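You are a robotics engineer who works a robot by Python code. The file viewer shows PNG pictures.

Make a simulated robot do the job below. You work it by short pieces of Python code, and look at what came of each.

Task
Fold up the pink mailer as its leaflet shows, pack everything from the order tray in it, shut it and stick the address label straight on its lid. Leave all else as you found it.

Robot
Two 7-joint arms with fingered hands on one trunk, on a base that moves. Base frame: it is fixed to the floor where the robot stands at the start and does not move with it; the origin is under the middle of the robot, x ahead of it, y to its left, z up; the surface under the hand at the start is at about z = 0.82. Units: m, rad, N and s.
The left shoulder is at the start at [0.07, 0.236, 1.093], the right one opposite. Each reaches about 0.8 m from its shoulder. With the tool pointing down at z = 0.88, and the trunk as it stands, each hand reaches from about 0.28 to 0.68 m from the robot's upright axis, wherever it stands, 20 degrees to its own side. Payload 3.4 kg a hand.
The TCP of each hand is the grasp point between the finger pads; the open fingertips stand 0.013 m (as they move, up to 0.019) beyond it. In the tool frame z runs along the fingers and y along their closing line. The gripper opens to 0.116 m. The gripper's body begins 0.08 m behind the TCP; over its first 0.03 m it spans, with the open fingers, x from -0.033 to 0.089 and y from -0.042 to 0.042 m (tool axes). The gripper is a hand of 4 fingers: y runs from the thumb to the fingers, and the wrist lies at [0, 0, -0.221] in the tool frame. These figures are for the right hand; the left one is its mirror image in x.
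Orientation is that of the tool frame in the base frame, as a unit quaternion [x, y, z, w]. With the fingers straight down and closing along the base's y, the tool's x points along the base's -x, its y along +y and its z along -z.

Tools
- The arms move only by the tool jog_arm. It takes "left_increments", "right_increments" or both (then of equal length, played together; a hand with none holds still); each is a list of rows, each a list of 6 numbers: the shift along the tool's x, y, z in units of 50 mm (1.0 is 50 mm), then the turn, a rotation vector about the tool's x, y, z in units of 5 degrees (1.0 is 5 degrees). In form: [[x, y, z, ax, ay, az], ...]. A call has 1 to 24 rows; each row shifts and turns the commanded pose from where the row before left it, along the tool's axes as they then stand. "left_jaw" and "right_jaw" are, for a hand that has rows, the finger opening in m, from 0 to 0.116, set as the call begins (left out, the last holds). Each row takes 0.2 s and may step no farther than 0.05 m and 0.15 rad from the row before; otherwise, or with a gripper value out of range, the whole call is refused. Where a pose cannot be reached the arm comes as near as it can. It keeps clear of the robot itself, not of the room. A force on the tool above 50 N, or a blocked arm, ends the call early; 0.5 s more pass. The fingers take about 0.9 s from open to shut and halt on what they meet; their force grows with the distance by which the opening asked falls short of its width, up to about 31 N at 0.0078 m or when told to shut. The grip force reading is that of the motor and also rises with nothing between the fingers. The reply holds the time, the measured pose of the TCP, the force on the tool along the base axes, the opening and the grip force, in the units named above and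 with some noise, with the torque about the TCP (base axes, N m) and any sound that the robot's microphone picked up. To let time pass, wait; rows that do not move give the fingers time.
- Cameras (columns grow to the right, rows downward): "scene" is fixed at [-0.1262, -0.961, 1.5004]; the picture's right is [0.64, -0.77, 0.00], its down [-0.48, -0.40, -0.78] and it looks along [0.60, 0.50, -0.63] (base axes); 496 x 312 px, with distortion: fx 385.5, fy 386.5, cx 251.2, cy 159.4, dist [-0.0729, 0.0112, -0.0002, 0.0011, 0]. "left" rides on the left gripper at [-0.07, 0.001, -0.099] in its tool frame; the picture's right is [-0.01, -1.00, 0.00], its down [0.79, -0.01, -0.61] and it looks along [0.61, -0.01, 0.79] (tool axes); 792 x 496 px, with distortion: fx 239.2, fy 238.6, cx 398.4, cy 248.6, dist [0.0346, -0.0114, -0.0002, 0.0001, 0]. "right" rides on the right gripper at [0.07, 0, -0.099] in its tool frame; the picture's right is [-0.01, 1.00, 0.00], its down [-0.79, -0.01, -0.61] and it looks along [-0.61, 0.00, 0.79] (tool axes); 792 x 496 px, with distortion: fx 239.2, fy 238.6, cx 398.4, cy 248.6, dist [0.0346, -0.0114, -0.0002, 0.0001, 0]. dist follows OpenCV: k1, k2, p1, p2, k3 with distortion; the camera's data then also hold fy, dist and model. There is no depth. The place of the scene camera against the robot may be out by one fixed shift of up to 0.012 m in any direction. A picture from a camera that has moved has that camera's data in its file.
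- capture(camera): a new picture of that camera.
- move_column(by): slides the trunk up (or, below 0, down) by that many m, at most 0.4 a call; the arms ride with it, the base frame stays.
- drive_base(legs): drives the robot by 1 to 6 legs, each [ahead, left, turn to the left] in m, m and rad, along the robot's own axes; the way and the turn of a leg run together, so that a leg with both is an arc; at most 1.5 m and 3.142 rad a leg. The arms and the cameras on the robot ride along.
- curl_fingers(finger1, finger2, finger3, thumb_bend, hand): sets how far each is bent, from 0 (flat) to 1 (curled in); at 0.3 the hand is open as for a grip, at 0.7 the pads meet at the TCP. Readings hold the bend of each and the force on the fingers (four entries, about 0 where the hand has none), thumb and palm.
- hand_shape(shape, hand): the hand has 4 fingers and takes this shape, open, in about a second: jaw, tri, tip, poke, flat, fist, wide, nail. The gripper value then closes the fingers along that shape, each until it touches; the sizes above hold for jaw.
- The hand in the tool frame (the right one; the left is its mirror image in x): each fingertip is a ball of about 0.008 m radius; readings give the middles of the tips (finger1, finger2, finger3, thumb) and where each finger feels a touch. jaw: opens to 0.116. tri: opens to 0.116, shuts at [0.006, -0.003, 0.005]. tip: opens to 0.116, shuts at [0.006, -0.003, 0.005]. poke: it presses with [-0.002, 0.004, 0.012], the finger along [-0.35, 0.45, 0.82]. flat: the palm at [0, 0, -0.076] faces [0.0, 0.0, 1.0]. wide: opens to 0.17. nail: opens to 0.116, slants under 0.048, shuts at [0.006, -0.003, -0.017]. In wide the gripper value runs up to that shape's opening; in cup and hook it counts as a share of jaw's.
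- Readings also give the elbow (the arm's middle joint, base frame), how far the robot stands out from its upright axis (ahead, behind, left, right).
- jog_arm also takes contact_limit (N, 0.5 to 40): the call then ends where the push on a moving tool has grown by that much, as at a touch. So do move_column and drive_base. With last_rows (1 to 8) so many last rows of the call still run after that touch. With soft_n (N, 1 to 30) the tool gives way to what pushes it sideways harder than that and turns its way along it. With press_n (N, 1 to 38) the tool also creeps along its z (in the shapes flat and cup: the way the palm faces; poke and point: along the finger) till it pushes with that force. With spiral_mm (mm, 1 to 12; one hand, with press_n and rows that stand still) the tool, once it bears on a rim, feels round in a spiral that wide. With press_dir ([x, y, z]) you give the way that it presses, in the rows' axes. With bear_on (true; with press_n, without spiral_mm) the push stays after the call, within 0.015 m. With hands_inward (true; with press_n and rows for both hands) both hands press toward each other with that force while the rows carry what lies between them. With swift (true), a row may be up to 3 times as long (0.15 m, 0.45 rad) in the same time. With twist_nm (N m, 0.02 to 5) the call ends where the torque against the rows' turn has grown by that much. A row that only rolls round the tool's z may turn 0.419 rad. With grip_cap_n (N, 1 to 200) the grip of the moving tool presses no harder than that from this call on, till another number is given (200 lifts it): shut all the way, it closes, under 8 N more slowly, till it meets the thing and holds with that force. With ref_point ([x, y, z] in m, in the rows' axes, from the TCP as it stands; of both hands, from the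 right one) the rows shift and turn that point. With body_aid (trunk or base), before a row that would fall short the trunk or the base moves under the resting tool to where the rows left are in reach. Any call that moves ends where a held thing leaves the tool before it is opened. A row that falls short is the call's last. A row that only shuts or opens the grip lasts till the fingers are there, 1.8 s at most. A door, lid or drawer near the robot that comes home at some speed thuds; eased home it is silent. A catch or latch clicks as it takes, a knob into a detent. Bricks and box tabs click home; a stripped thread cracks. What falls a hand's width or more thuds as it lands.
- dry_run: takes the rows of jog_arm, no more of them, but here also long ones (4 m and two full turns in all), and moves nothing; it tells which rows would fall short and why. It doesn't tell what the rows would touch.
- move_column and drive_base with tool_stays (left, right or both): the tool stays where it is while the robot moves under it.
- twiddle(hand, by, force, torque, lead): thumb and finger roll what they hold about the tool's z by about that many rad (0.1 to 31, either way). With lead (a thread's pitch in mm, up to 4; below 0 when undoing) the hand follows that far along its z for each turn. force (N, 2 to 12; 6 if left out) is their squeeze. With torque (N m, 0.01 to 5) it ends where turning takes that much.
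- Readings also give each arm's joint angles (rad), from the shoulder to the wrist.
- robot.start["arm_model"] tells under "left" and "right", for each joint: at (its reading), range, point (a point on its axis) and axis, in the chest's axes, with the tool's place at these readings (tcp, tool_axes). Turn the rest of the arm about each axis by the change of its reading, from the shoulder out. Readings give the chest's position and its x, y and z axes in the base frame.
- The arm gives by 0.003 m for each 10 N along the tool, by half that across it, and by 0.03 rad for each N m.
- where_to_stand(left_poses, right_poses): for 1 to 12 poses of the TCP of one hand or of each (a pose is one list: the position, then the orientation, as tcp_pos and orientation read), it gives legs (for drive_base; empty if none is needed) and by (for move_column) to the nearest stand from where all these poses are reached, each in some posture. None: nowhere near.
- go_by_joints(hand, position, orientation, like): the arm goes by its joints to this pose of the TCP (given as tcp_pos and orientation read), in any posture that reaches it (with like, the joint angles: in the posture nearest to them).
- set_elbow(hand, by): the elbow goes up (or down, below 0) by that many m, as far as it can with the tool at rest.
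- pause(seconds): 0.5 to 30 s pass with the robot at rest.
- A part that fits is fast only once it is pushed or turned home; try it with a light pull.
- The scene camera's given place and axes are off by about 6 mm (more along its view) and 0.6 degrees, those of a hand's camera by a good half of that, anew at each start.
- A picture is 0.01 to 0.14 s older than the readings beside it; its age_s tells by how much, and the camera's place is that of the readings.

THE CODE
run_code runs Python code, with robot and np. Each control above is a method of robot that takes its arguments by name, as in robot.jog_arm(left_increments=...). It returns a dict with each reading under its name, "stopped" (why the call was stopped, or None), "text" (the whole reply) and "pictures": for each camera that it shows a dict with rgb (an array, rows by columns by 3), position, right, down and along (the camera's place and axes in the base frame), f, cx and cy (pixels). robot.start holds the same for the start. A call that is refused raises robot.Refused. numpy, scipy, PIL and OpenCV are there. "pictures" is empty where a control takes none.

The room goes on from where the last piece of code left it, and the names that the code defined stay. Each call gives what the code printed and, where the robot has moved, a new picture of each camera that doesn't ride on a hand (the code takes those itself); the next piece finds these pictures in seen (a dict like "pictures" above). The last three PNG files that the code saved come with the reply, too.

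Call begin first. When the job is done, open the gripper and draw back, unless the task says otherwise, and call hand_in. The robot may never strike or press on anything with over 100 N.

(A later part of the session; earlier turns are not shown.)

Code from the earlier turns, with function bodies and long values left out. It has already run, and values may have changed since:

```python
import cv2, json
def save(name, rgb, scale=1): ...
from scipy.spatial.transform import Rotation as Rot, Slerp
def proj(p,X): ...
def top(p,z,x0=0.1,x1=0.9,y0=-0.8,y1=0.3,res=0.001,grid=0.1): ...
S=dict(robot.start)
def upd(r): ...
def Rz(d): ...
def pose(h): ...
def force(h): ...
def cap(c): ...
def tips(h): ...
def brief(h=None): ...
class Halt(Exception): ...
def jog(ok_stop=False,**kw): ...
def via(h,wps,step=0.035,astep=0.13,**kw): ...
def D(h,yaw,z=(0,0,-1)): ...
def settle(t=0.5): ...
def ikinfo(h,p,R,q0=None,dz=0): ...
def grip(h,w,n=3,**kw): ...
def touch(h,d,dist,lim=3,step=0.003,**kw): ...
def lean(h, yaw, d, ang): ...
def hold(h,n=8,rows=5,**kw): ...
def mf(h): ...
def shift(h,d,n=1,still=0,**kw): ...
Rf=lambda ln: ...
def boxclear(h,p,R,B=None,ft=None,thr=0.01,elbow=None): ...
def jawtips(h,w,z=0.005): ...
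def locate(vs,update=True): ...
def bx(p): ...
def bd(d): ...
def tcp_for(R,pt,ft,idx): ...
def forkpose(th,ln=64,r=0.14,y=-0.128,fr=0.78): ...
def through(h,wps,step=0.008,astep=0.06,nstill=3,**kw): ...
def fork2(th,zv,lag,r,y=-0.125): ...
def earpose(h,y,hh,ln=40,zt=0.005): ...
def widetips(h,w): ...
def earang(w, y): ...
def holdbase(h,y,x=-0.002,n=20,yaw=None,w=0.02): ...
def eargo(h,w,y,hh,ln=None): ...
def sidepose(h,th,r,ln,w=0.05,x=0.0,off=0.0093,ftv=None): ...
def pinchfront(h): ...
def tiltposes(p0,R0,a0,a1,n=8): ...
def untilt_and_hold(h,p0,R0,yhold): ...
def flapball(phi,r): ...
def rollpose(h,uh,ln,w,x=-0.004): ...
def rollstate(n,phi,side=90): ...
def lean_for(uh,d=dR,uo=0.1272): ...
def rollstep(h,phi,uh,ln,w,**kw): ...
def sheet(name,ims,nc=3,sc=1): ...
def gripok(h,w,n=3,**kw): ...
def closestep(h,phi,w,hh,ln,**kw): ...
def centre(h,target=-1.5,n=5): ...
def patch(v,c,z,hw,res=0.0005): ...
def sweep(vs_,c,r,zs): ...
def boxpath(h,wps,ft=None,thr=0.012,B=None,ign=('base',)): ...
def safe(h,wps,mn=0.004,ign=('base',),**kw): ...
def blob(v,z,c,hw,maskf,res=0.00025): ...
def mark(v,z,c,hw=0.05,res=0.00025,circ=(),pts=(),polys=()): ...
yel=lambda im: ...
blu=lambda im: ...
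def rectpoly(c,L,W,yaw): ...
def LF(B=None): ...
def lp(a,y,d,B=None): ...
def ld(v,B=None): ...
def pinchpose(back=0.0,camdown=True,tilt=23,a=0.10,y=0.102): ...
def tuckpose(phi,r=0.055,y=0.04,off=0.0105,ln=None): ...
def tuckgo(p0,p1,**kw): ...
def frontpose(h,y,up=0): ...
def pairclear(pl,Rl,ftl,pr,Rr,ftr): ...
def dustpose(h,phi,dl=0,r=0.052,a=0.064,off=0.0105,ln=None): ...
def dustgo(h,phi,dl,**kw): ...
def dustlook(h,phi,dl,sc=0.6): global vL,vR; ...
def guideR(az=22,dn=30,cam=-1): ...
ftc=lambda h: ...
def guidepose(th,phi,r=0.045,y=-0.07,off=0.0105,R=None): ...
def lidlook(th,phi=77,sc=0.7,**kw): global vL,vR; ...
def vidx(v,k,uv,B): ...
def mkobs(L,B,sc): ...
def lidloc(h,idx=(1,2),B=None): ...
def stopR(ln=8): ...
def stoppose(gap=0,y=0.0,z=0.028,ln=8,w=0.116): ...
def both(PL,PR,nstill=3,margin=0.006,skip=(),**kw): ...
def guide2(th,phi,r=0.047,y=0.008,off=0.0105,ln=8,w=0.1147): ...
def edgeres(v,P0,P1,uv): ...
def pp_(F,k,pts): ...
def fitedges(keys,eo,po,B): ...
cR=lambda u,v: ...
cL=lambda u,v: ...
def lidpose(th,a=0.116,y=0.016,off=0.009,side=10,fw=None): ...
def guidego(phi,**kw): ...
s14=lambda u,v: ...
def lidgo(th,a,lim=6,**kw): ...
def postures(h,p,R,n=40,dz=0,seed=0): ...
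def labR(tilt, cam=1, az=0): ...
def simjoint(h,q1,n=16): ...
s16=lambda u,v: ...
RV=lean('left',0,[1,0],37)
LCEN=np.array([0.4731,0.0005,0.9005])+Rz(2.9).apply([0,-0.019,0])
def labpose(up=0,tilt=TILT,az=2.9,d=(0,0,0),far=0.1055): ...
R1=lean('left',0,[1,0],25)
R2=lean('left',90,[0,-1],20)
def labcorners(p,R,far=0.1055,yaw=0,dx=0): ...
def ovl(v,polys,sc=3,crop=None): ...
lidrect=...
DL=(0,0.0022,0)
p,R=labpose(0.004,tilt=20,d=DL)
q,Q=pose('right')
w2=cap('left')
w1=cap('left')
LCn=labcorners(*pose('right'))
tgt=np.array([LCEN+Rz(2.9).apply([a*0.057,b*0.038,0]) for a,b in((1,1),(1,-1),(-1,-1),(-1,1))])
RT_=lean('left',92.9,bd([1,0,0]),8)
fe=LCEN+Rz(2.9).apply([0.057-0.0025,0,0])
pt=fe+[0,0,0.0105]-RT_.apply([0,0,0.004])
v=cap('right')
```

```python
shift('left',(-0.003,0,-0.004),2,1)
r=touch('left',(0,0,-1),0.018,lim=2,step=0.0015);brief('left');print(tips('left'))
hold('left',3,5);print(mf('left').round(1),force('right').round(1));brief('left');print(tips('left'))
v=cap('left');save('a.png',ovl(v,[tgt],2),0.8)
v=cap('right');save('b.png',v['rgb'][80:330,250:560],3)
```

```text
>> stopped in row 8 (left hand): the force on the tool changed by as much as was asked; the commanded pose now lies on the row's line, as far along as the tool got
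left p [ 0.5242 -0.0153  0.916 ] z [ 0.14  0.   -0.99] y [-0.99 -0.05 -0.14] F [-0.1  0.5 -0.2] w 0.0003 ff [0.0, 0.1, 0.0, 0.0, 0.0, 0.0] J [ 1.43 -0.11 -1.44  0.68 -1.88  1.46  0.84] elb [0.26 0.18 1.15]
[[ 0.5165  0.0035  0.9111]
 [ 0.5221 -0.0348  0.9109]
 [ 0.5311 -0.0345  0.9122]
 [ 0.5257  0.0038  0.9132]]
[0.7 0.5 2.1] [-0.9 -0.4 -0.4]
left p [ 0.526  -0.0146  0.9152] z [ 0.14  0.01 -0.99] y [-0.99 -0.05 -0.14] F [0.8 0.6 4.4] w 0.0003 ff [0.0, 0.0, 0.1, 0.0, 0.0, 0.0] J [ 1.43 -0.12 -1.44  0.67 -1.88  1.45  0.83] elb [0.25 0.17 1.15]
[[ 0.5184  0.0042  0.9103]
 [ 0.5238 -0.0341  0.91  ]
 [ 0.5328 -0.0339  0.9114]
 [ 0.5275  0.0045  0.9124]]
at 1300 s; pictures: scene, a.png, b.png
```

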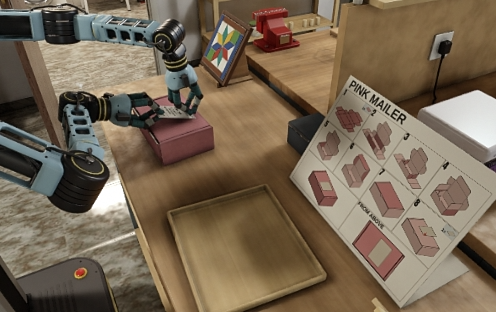

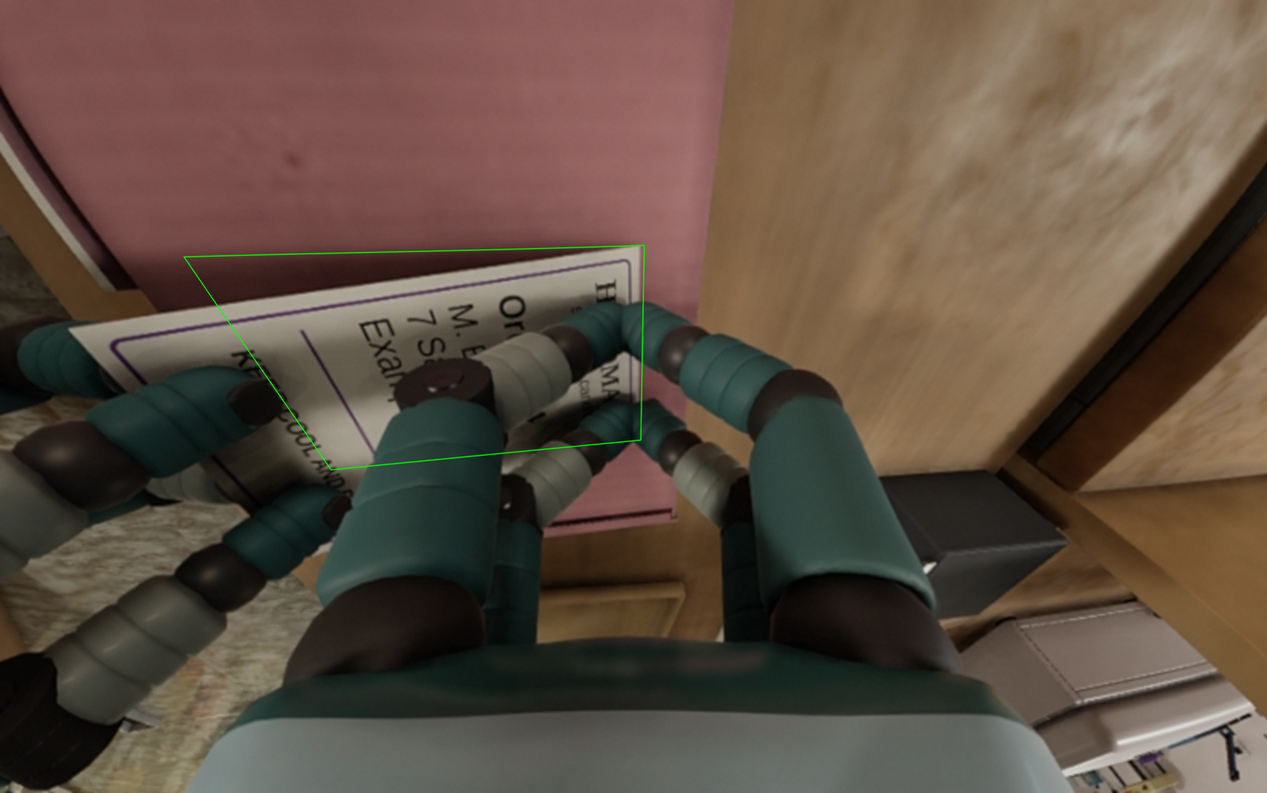

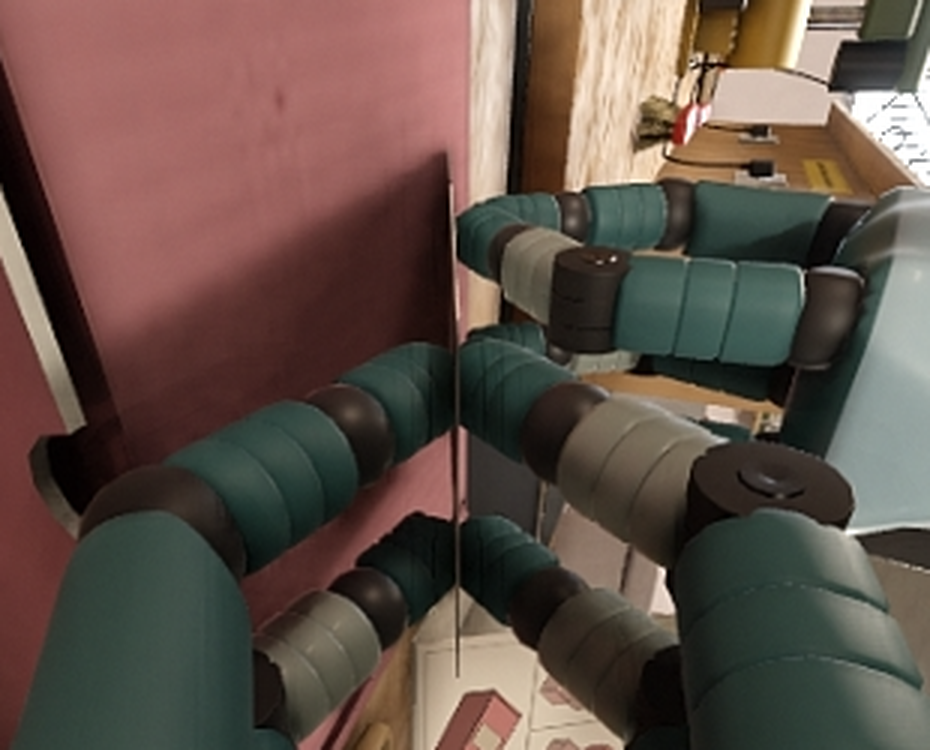

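```python
p,R=pose('right');u=Rz(2.9).apply([1,0,0])
ft8=jawtips('right',0.008)
for s_,dz in ((0,0.003),(0.01,0.0),(0.02,-0.004),(0.03,-0.007),(0.045,-0.008)):
    print(s_,boxclear('right',p-u*s_+[0,0,dz],R,ft=ft8))
r=shift('right',(0,0,0.003),3,2,right_jaw=0.008,ok_stop=True);print(r['stopped']);brief('right');print(force('left').round(1))
v=cap('left');save('a.png',ovl(v,[tgt],2),0.6)
v=cap('right');save('b.png',v['rgb'][80:330,250:560],2.5)
```

```text
0 {'front': (0.0044, 'f'), 'lid': (0.0054, 'f'), 'tuck': (0.0054, 'f')}
0.01 {'front': (0.0057, 'f'), 'lid': (0.0059, 'f'), 'tuck': (0.0059, 'f')}
0.02 {'front': (0.0047, 'f'), 'lid': (0.0058, 'f'), 'tuck': (0.0058, 'f')}
0.03 {'front': (0.0044, 'f'), 'lid': (0.0067, 'f'), 'tuck': (0.0067, 'f')}
0.045 {'front': (0.0084, 'tip')}
None
right p [ 0.4322 -0.0183  0.9378] z [ 0.94  0.05 -0.33] y [0.33 0.01 0.94] F [ 0.8 -0.4 -0.5] w 0.0068 ff [0.1, 0.0, 0.2, 0.1, 0.2, 0.1] J [ 0.88  0.46 -1.53  2.03 -0.33 -1.51  1.52] elb [ 0.19 -0.33  1.02]
[ 1.1 -0.7  2.7]
at 1302 s; pictures: scene, a.png, b.png
```

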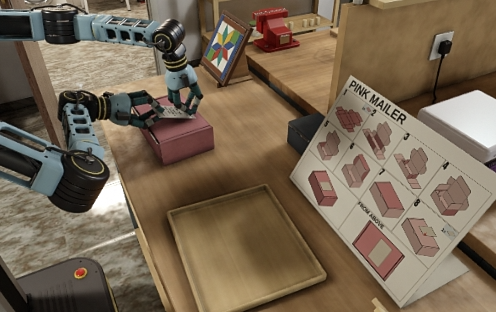

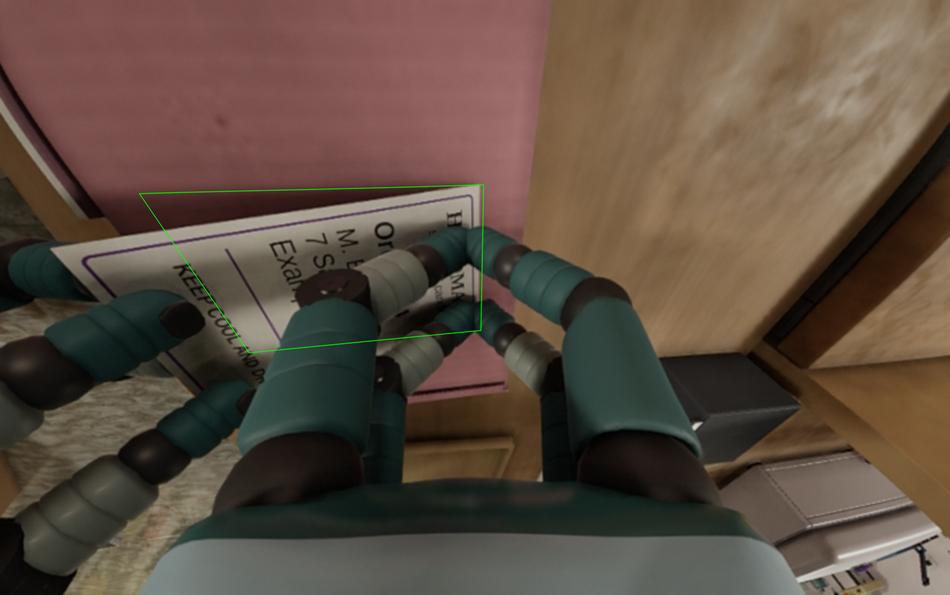

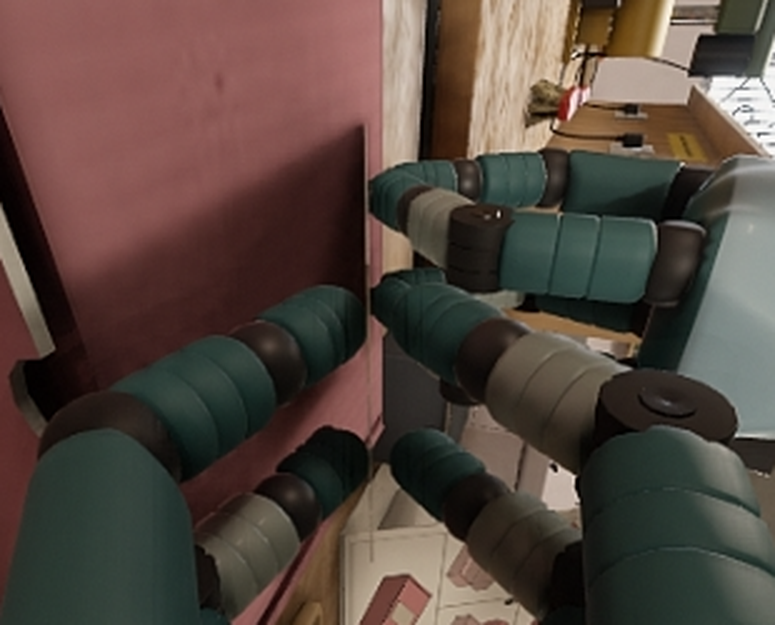

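```python
p,R=pose('right');p=p-[0,0,0.003]
through('right',[(p-u*s_+[0,0,dz],R) for s_,dz in ((0.01,0.0),(0.02,-0.004),(0.03,-0.007))],step=0.002)
print(mf('right').round(1),force('left').round(1))
v=cap('left');save('a.png',ovl(v,[tgt],2),0.6)
v=cap('right');save('b.png',v['rgb'][60:330,200:560],2.5)
```

```text
[-0.1 -0.1 -0.1] [ 1.4 -0.5  2.4]
at 1306 s; pictures: scene, a.png, b.png
```

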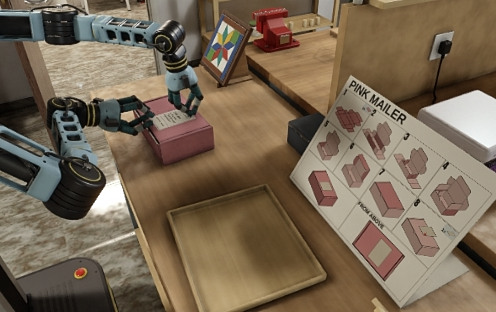

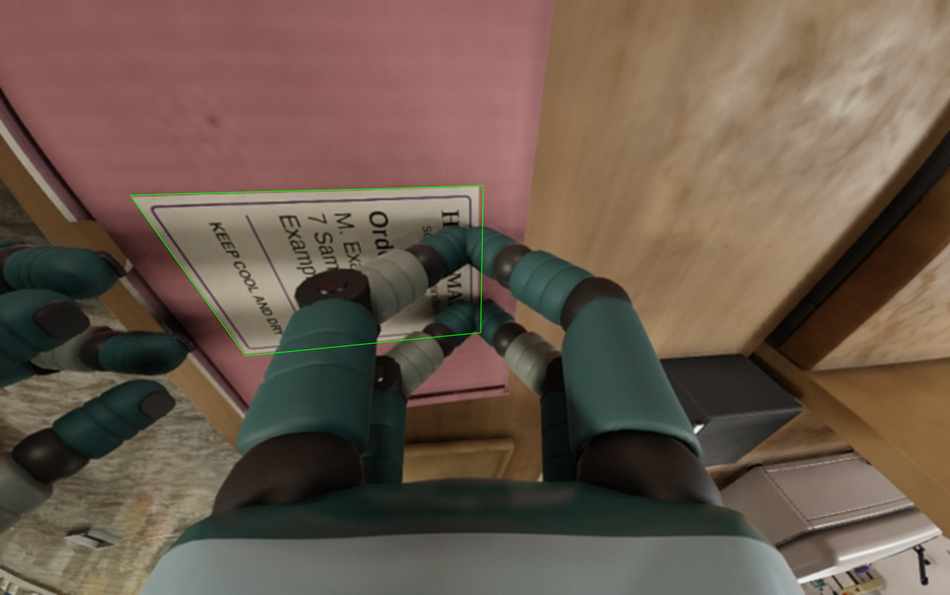

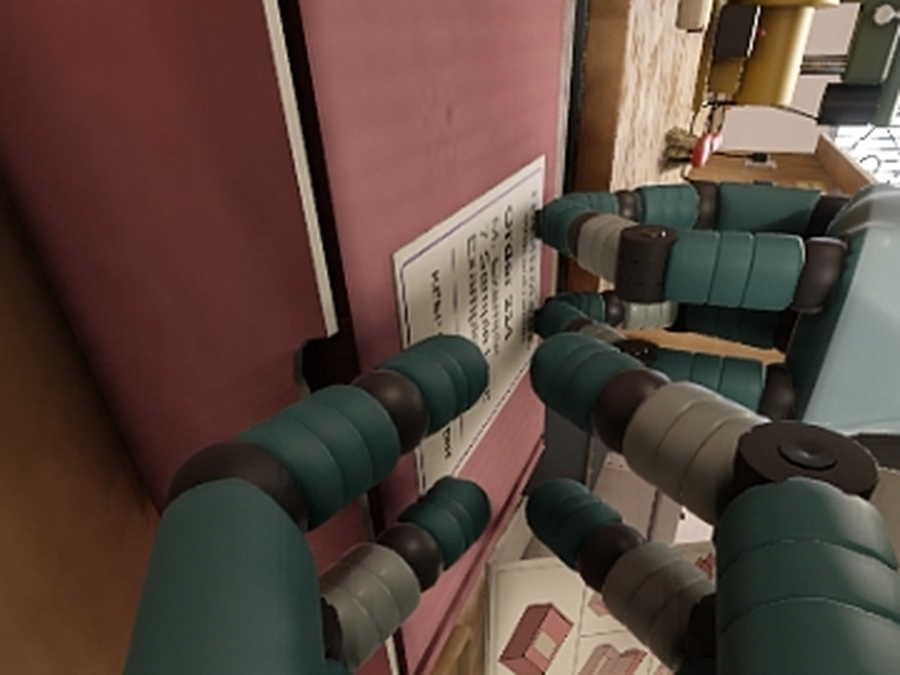

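```python
p,R=pose('right')
safe('right',[(p+[-0.03,0,0.02],R),((0.37,-0.14,0.97),labR(20,1,10))],mn=0.002,step=0.015)
jog(left_increments=[[0]*6]*6,press_n=8);print(mf('left').round(1),tips('left')[:,2].round(4))
shift('left',(0,0,0.008),2,1)
RD=lean('left',92.9,bd([1,0,0]),3)
def dab(dx,dy,N=8,R=None):
    R=R or RD
    c=LCEN+Rz(2.9).apply([dx,dy,0]);z0=0.9005-0.05*max(0,0.075-dx-0.03)*0+0.007
    p=np.array([c[0],c[1],z0+0.006])-R.apply([0,0,0.004])
    q,_=pose('left')
    through('left',[([q[0],q[1],max(q[2],p[2])],R),(p,R)],step=0.012,nstill=1)
    r=touch('left',(0,0,-1),0.022,lim=3,step=0.002)
    jog(left_increments=[[0]*6]*5,press_n=N)
    print(dx,dy,mf('left').round(1),tips('left')[:,2].mean().round(4),S.get('heard') if 'heard' in S['text'] else '')
    shift('left',(0,0,0.004),1,0)
dab(0.0,0.0)
v=cap('right');save('b.png',v['rgb'],1.3)
vs=cap('scene');save('c.png',vs['rgb'][80:175,125:225],8)
```

```text
Traceback (most recent call last):
  File "code91", line 15, in safe
    return via(h,wps,**kw)
  File "code12", line 68, in via
    return path(h,poses,**kw)
  File "code12", line 58, in path
    if dry: dryrows(a)
            ~~~~~~~^^^
  File "code12", line 51, in dryrows
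    if not t.startswith('every row is in reach'): raise Halt('dry: '+t)
                                                  ^^^^^^^^^^^^^^^^^^^^^
Halt: dry: right hand would fall short: row 12 (row 12: joint 4 at its end (1 is at the shoulder); short by 0.008 m and 0.0 rad; the last pose is in reach with the trunk moved by 0.05 m; with body_aid the robot looks for a place from which the rows are in reach)
right fingertips at the last pose, as now bent (base frame): [[0.309, -0.247, 0.98], [0.301, -0.284, 0.98], [0.293, -0.283, 0.957], [0.3, -0.247, 0.957]]
at 1306 s; pictures: scene
```

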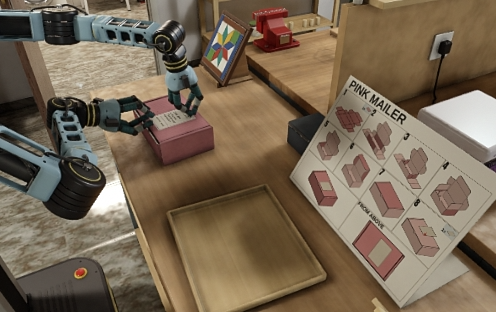

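```python
p,R=pose('right')
safe('right',[(p+[-0.008,0,0.025],R),((0.42,-0.10,0.975),R),((0.45,-0.2,0.975),labR(20,1,15))],mn=0.002,step=0.015)
jog(left_increments=[[0]*6]*6,press_n=8);print(mf('left').round(1),tips('left')[:,2].round(4))
shift('left',(0,0,0.008),2,1)
RD=lean('left',92.9,bd([1,0,0]),4)
def dab(dx,dy,N=8,R=None):
    R=R or RD
    c=LCEN+Rz(2.9).apply([dx,dy,0])
    p=np.array([c[0],c[1],0.9005+0.011])-R.apply([0,0,0.004])
    q,_=pose('left')
    through('left',[([q[0],q[1],max(q[2],p[2])+1e-4],R),(p,R)],step=0.012,nstill=1)
    r=touch('left',(0,0,-1),0.022,lim=3,step=0.002)
    jog(left_increments=[[0]*6]*5,press_n=N)
    print(dx,dy,mf('left').round(1),tips('left').mean(0).round(4))
dab(0.0,0.0)
v=cap('right');save('b.png',v['rgb'],1.3)
vs=cap('scene');save('c.png',vs['rgb'][80:175,125:225],8)
```

```text
[0.1 1.3 5.6] [0.9064 0.9063 0.9077 0.9085]
  >> stopped in row 5 (left hand): the force on the tool changed by as much as was asked; the commanded pose now lies on the row's line, as far along as the tool got
0.0 0.0 [-1.1  0.3  6.4] [ 0.4733 -0.0171  0.9059]
at 1317 s; pictures: scene, b.png, c.png
```

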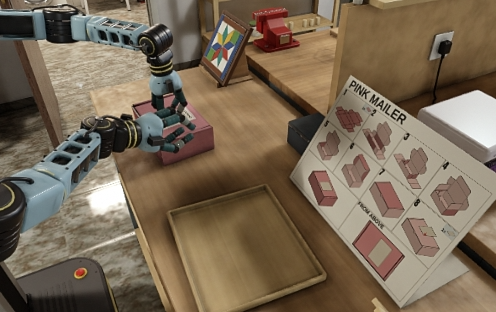

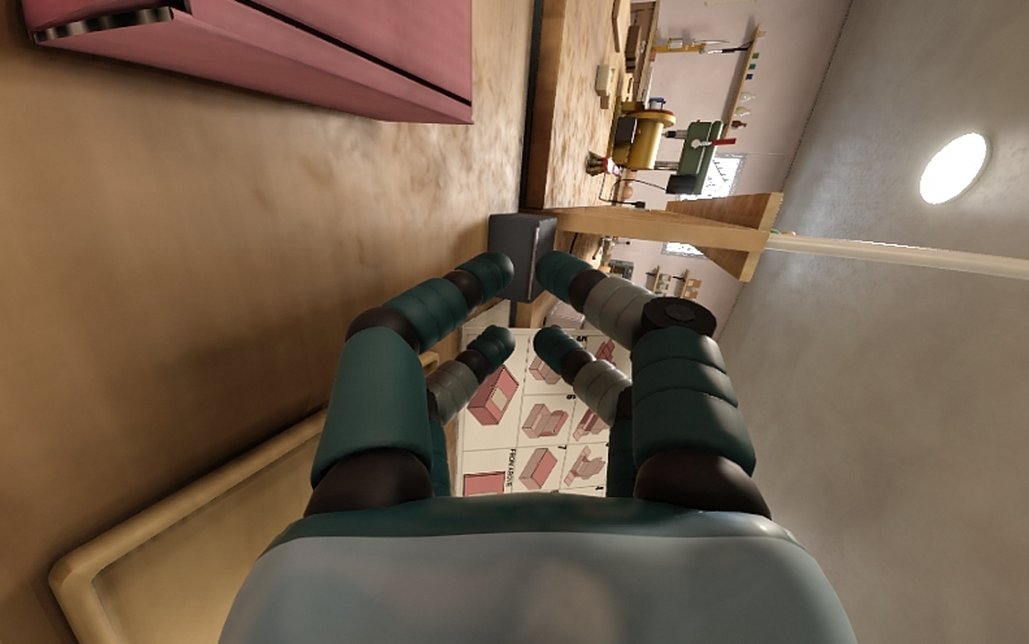

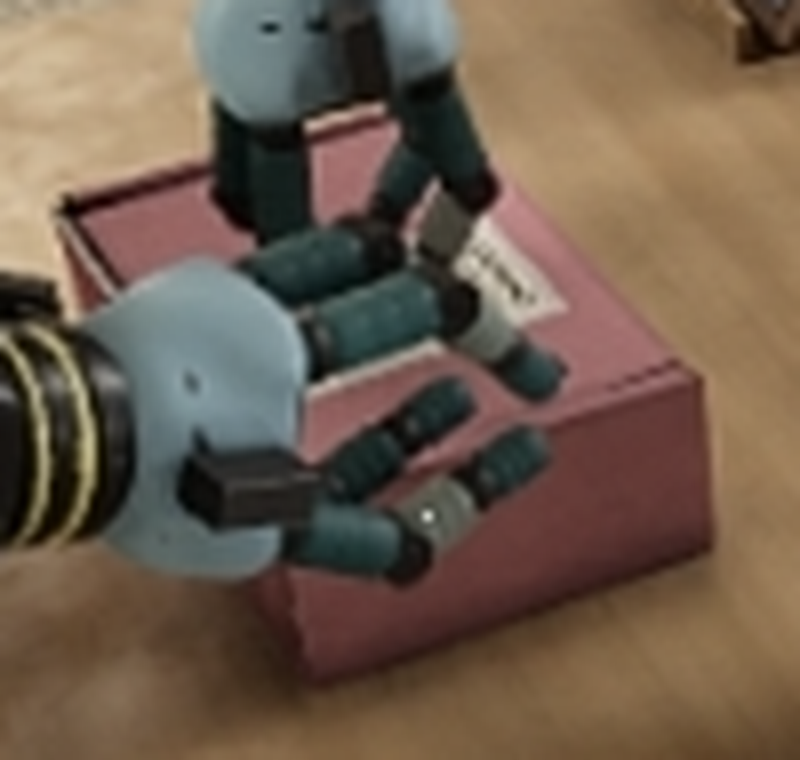

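```python
import io,contextlib
for dx in (0.0,0.017,0.034,0.049,-0.017,-0.034,-0.049):
    for dy in (0.012,-0.012):
        buf=io.StringIO()
        with contextlib.redirect_stdout(buf): dab(dx,dy,9)
        print([l for l in buf.getvalue().split('\n') if l and 'stopped in row' not in l])
        if np.linalg.norm(mf('left'))>15: raise Halt('force')
shift('left',(0,0,0.04),4,1)
gripok('left',0.116,5)
safe('left',[((0.46,0.04,1.02),lean('left',45,[0.7,-0.7],20)),((0.40,0.02,1.02),RV)]);grip('left',0.116,3)
vL=cap('left');im=top(vL,0.898,0.37,0.58,-0.14,0.14,0.00025,0);save('a.png',im);vfin=vL
vs=cap('scene');save('c.png',vs['rgb'][80:175,125:225],8)
```

```text
['0.0 0.012 [-0.6  0.4  7.1] [ 0.4726 -0.0075  0.9062]']
['0.0 -0.012 [ 0.6 -0.7  7.3] [ 0.4742 -0.031   0.9063]']
['0.017 0.012 [ 0.1 -0.2  7.2] [ 0.4906 -0.0055  0.9059]']
['0.017 -0.012 [-0.1  1.9  7.1] [ 0.4906 -0.0304  0.906 ]']
['0.034 0.012 [-0.9  1.8  7.5] [ 0.5067 -0.0046  0.9075]']
['0.034 -0.012 [-0.3  1.2  6.7] [ 0.5082 -0.03    0.9076]']
['0.049 0.012 [ 0.1 -1.   6.8] [ 0.5212 -0.0032  0.9069]']
Traceback (most recent call last):
  File "code174", line 11, in dab
    through('left',[([q[0],q[1],max(q[2],p[2])+1e-4],R),(p,R)],step=0.012,nstill=1)
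    ~~~~~~~^^^^^^^^^^^^^^^^^^^^^^^^^^^^^^^^^^^^^^^^^^^^^^^^^^^^^^^^^^^^^^^^^^^^^^^^
  File "code44", line 11, in through
    return path(h,still(poses,nstill),**kw)
  File "code12", line 58, in path
    if dry: dryrows(a)
            ~~~~~~~^^^
  File "code12", line 51, in dryrows
    if not t.startswith('every row is in reach'): raise Halt('dry: '+t)
                                                  ^^^^^^^^^^^^^^^^^^^^^
Halt: dry: left hand would fall short: row 4 (row 4: joint 2 at its end (1 is at the shoulder); short by 0.005 m and 0.0 rad; the last pose is in reach with the trunk moved by -0.05 m; with body_aid the robot looks for a place from which the rows are in reach)
left fingertips at the last pose, as now bent (base frame): [[0.479, -0.193, 0.908], [0.47, -0.23, 0.907], [0.479, -0.233, 0.907], [0.487, -0.196, 0.909]]
at 1343 s; pictures: scene
```

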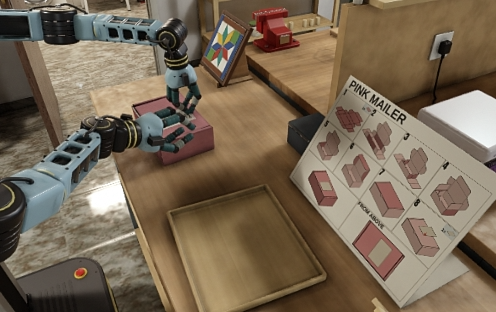

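```python
RD2=lean('left',92.9,bd([1,0,0]),12)
for dx,dy,R_ in [(0.049,-0.012,RD2)]+[(dx,dy,RD) for dx in (-0.017,-0.034,-0.049) for dy in (-0.012,0.012)]:
    buf=io.StringIO()
    with contextlib.redirect_stdout(buf): dab(dx,dy,10,R_)
    print([l for l in buf.getvalue().split('\n') if l and 'stopped in row' not in l])
    if np.linalg.norm(mf('left'))>15: raise Halt('force')
shift('left',(0,0,0.04),4,1)
gripok('left',0.116,5)
safe('left',[((0.45,0.04,1.02),lean('left',45,[0.7,-0.7],20)),((0.385,0.02,1.02),RV)]);grip('left',0.116,3)
vL=cap('left');im=top(vL,0.898,0.37,0.58,-0.14,0.14,0.00025,0);save('a.png',im);vfin=vL
vs=cap('scene');save('c.png',vs['rgb'][80:175,125:225],8)
```

```text
['0.049 -0.012 [-1.   0.3  7.4] [ 0.5236 -0.0277  0.908 ]']
['-0.017 -0.012 [-0.5 -0.2  8.4] [ 0.4557 -0.0309  0.9072]']
['-0.017 0.012 [-0.9  0.7  6.9] [ 0.4566 -0.0071  0.9052]']
['-0.034 -0.012 [-0.9  0.5  7.6] [ 0.4402 -0.0323  0.904 ]']
['-0.034 0.012 [-0.3  0.5  7.9] [ 0.4386 -0.01    0.9052]']
['-0.049 -0.012 [-0.2 -0.4  8.4] [ 0.4248 -0.0326  0.9038]']
['-0.049 0.012 [ 0.  -0.3  8.2] [ 0.4239 -0.0083  0.9046]']
at 1379 s; pictures: scene, a.png, c.png
```

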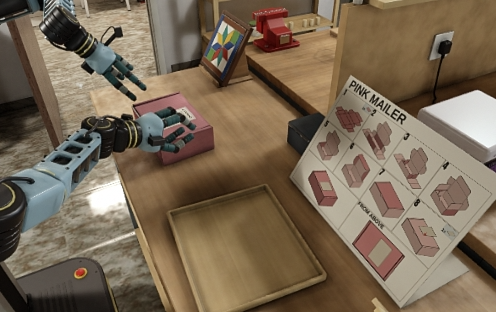

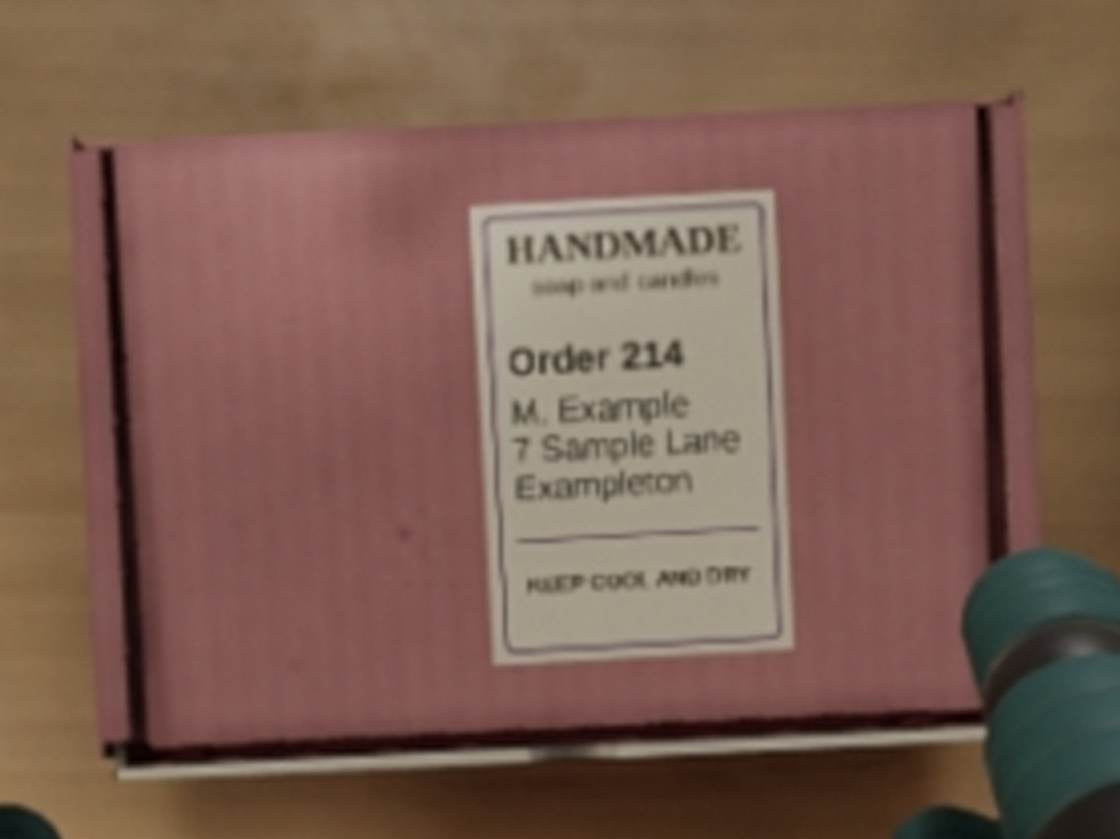

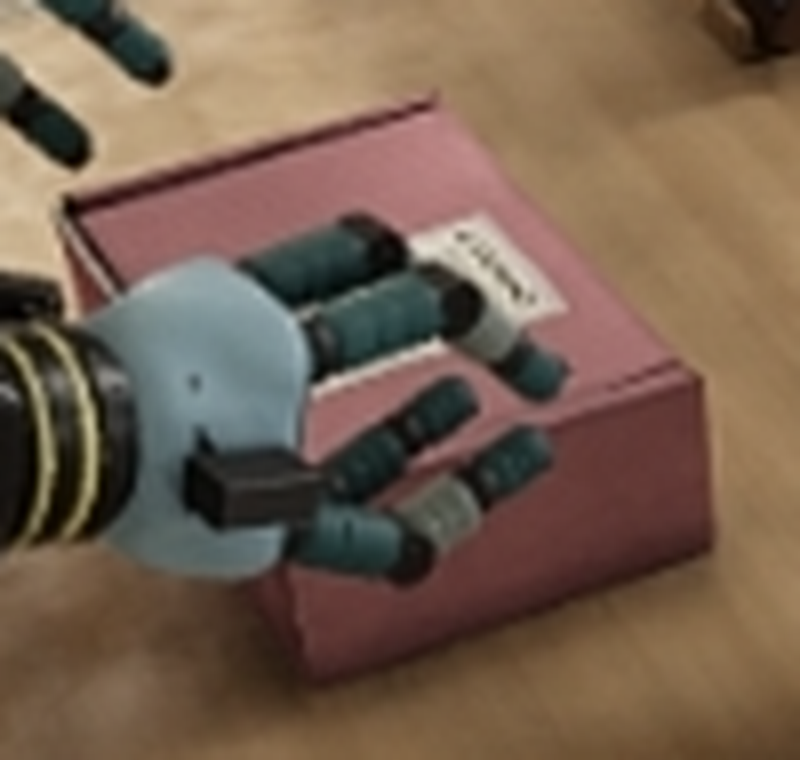

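```python
def labelmeas(v):
    im=top(v,0.898,0.37,0.58,-0.14,0.14,0.00025,0).astype(int)
    m=((im[...,1]>0.86*im[...,0])&(im[...,2]>0.7*im[...,0])&(im[...,0]>110)).astype(np.uint8)
    m[:,:380]=0;m[:,880:]=0;m[700:]=0;m[:150]=0
    m=cv2.morphologyEx(m,cv2.MORPH_CLOSE,np.ones((25,25),np.uint8))
    cs,_=cv2.findContours(m,cv2.RETR_EXTERNAL,cv2.CHAIN_APPROX_NONE);(u,w),(a,b),ang=cv2.minAreaRect(max(cs,key=cv2.contourArea))
    g=im.sum(2);rows=np.arange(200,520);L=[70+np.argmin(g[r,70:170]) for r in rows];R_=[940+np.argmin(g[r,940:1030]) for r in rows]
    kl=np.polyfit(rows,L,1);kr=np.polyfit(rows,R_,1);mid=(np.polyval(kl,w)+np.polyval(kr,w))/2
    print('label %.1f x %.1f mm, angle %.2f; lid angle %.2f; right of middle %.1f mm; lid mid col %.1f, label row %.1f'%(a/4,b/4,(-ang+45)%90-45,np.rad2deg(np.arctan((kl[0]+kr[0])/2)),(u-mid)/4,mid,w))
labelmeas(vfin)
gripok('left',0.0,5)
c=LCEN;p=np.array([c[0],c[1],0.93])
safe('left',[((0.45,0.03,1.0),lean('left',45,[0.7,-0.7],15)),(p,RD)])
grip('left',0.0,2);touch('left',(0,0,-1),0.03,lim=1.5,step=0.002)
jog(left_increments=[[0]*6]*4,press_n=2.5);print(mf('left').round(1))
R=pose('left')[1];row=[float(x) for x in np.r_[R.inv().apply(bd([0,0.001,0]))/0.05,0,0,0]]
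jog(left_increments=[row]*5+[[0]*6]*2,press_n=2.5);print(force('left').round(1),mf('left').round(1))
shift('left',(0,0,0.04),4,1);gripok('left',0.116,5)
safe('left',[((0.45,0.04,1.02),lean('left',45,[0.7,-0.7],20)),((0.385,0.02,1.02),RV)]);grip('left',0.116,3)
vL=cap('left');labelmeas(vL);save('a.png',top(vL,0.898,0.37,0.58,-0.14,0.14,0.00025,0))
```

```text
label 114.7 x 76.0 mm, angle 3.18; lid angle 2.09; right of middle 19.4 mm; lid mid col 555.8, label row 426.3
  >> stopped in row 12 (left hand): the force on the tool changed by as much as was asked; the commanded pose now lies on the row's line, as far along as the tool got
[-0.3  0.1  1.9]
[-0.2 -1.6  2.6] [ 0.4 -1.   3.1]
label 114.7 x 75.9 mm, angle 3.14; lid angle 2.09; right of middle 19.4 mm; lid mid col 556.1, label row 429.5
at 1401 s; pictures: scene, a.png
```

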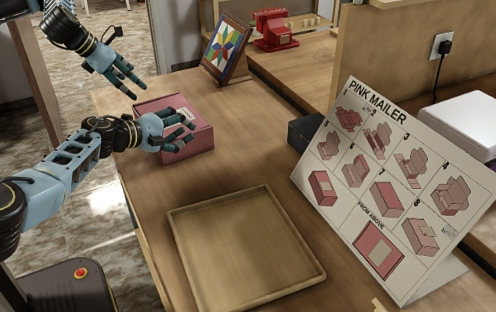

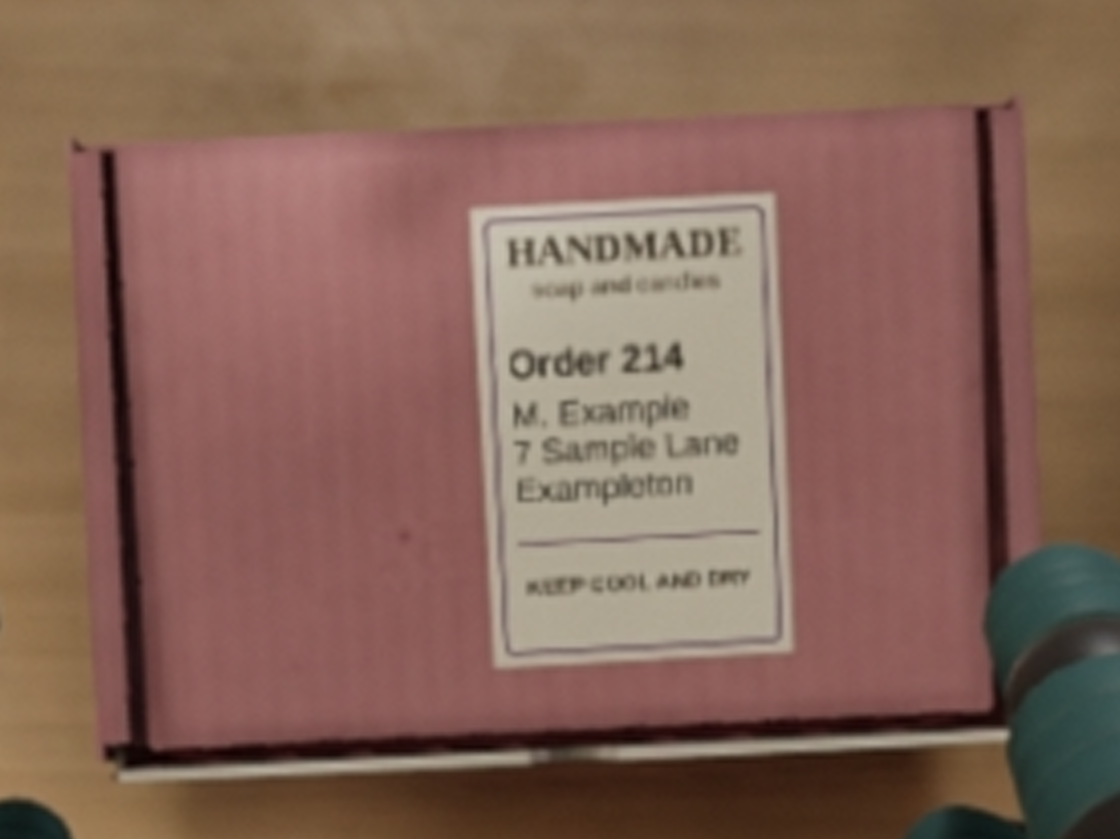

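```python
safe('left',[((0.37,0.17,1.0),lean('left',60,[0.6,-0.8],25)),((0.36,0.19,0.96),lean('left',130,[0.64,-0.77],35))]);grip('left',0.116,2)
vL=cap('left');save('a.png',vL['rgb'],1.5)
safe('left',[((0.36,0.26,1.02),lean('left',80,[0.3,-0.9],15)),((0.34,0.32,1.06),D('left',40))])
safe('right',[((0.48,-0.26,1.03),labR(25,1,10)),((0.50,-0.36,1.10),labR(25,1,10))])
gripok('right',0.116,5,grip_cap_n=200)
settle(8);brief()
vs=cap('scene');save('c.png',vs['rgb'],2.5)
vR=cap('right');save('b.png',vR['rgb'],1.0)
```

```text
left p [0.3393 0.3199 1.0581] z [ 0.   -0.01 -1.  ] y [-0.65  0.76 -0.01] F [0.2 0.3 0.9] w 0.1157 ff [0.0, 0.1, 0.0, 0.0, 0.0, 0.0] J [ 1.45  1.25 -1.13  1.96 -1.48  1.88 -0.16] elb [0.1  0.49 1.19]
right p [ 0.5001 -0.3614  1.1003] z [ 0.89  0.16 -0.42] y [0.41 0.07 0.91] F [-0.  -0.2 -0.4] w 0.1153 ff [0.0, 0.0, 0.0, 0.1, 0.1, 0.0] J [ 1.22  1.58 -1.19  2.06  1.04 -0.54  0.61] elb [ 0.02 -0.51  1.19]
at 1423 s; pictures: scene, a.png, c.png, b.png
```

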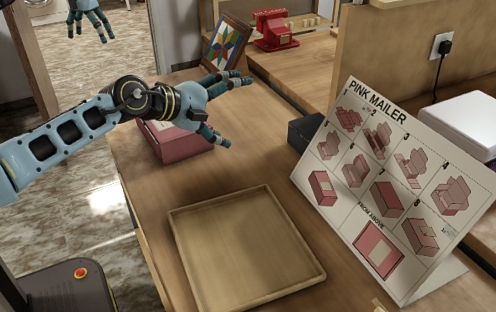

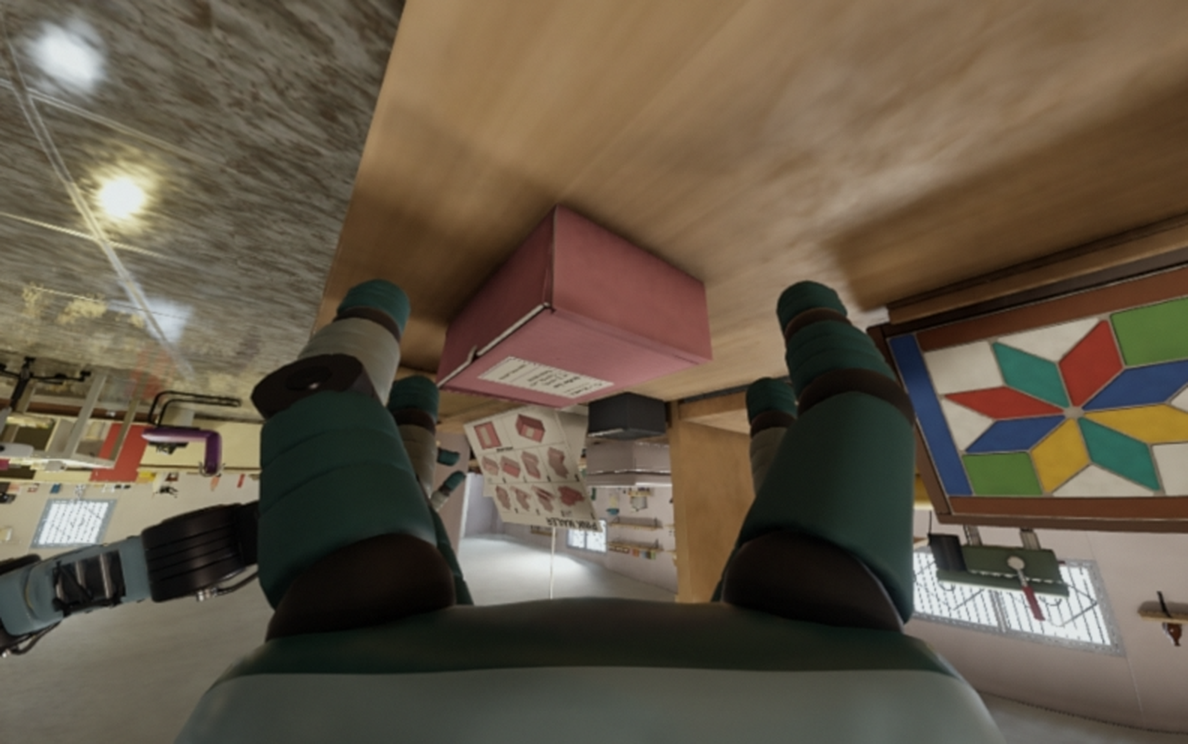

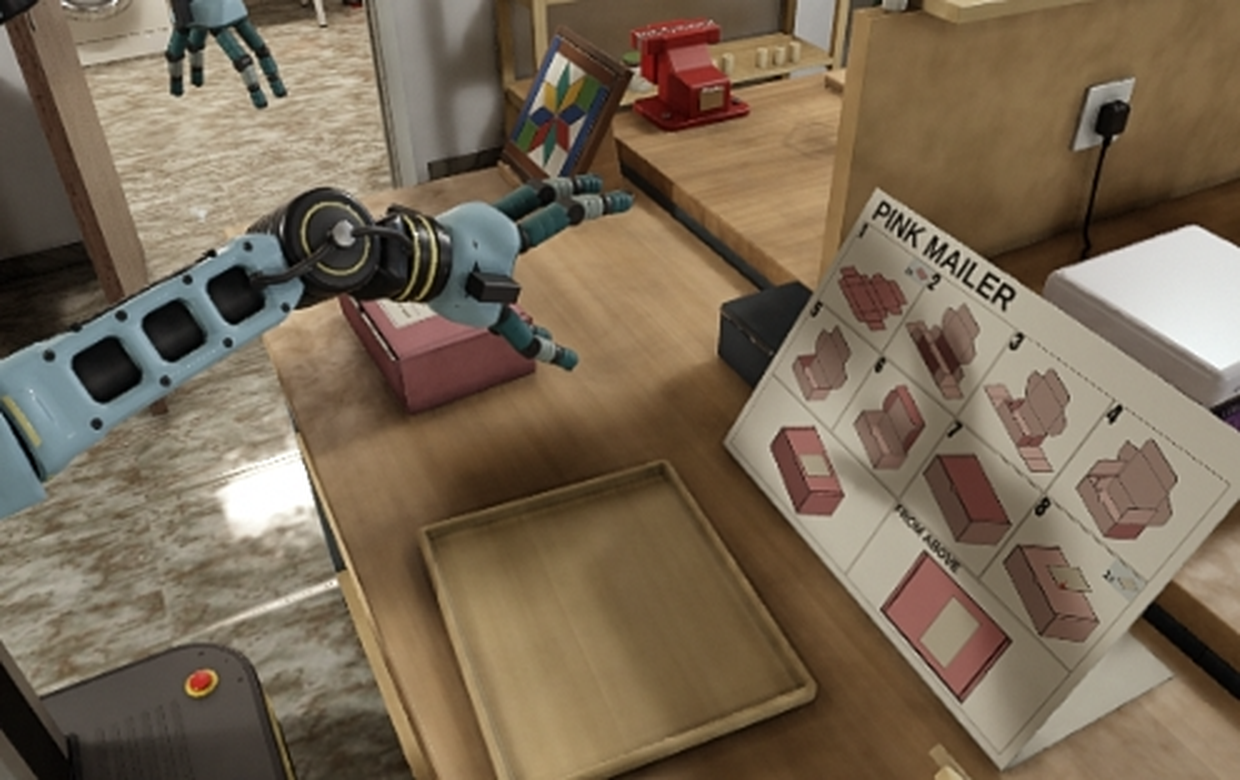

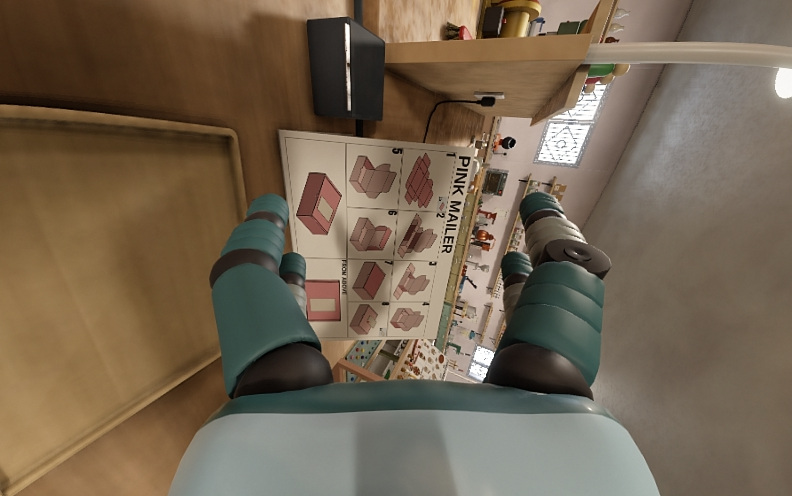

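```python
r=robot.move_column(by=0.15);upd(r);settle(3)
vs=cap('scene');s0=robot.start['pictures']['scene']['rgb']
save('a.png',np.vstack([s0,vs['rgb']]),2);save('c.png',vs['rgb'][80:175,125:225],8)
```

```text
at 1428 s; pictures: scene, a.png, c.png
```

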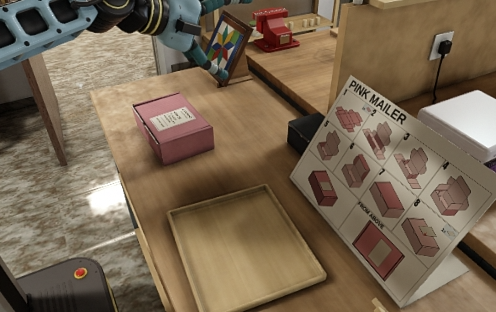

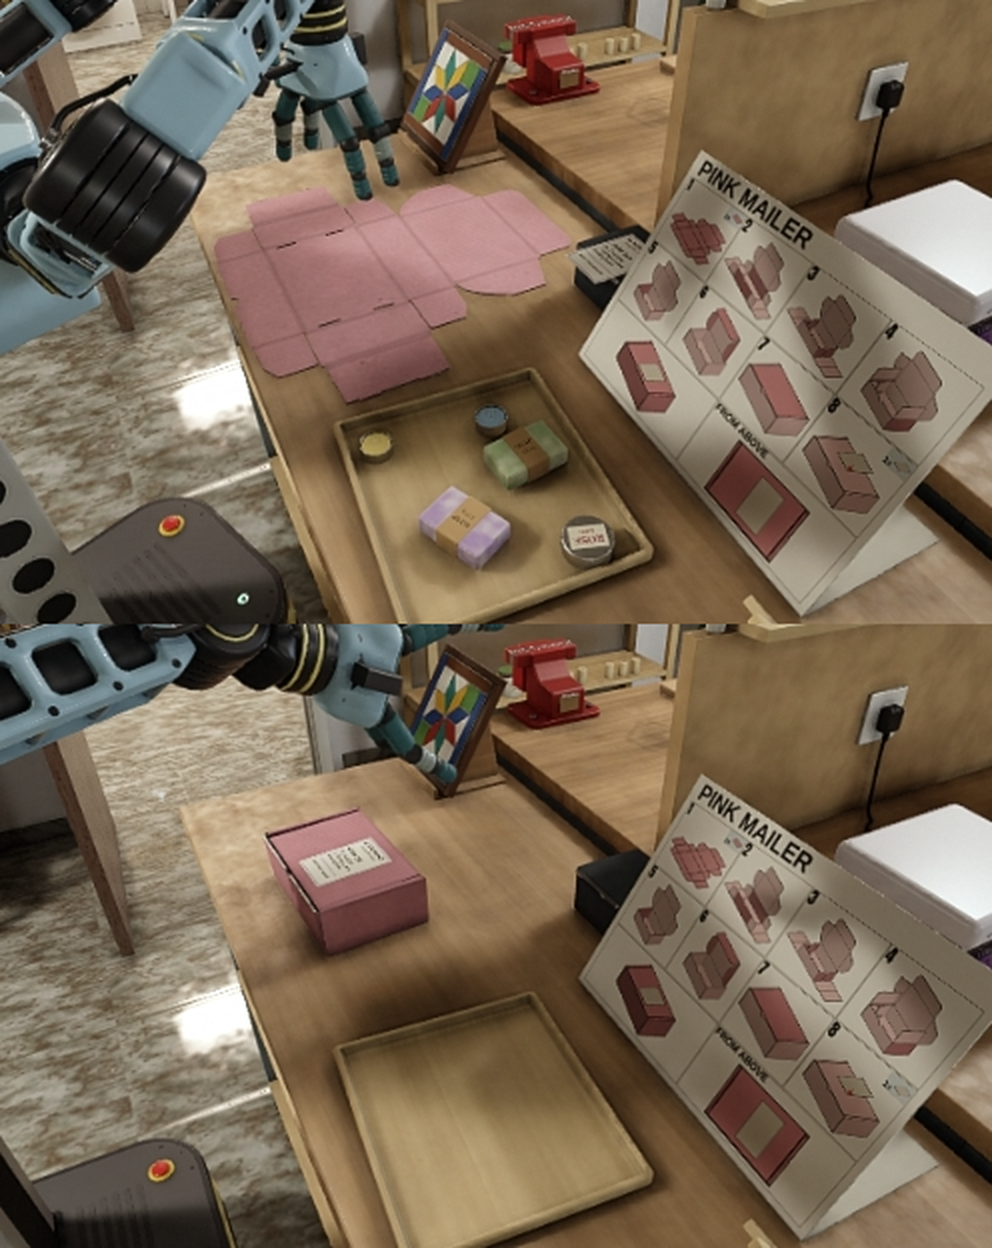

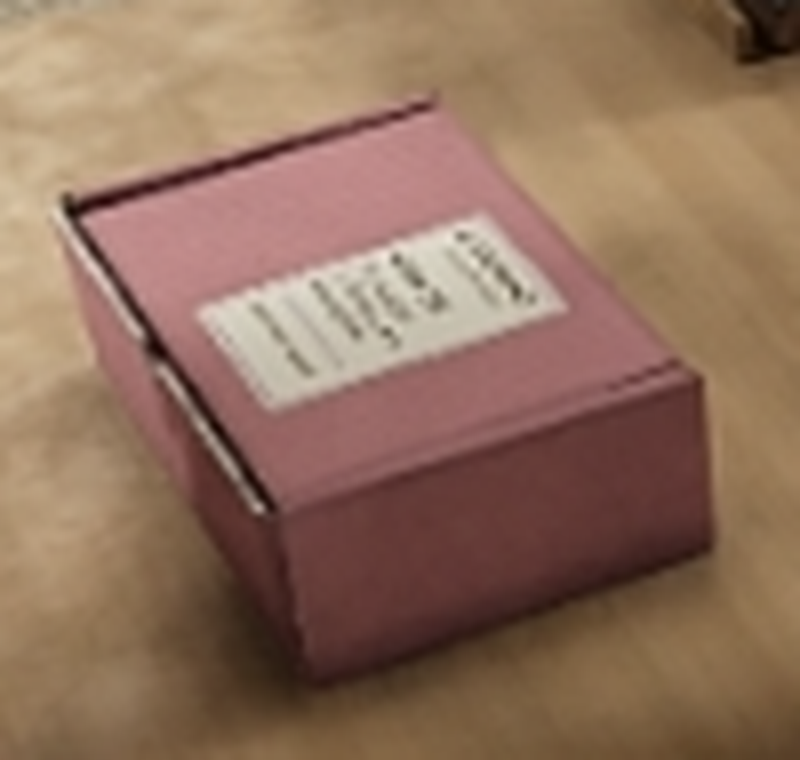

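Request:
hand_in()

```text
Handed in.
```

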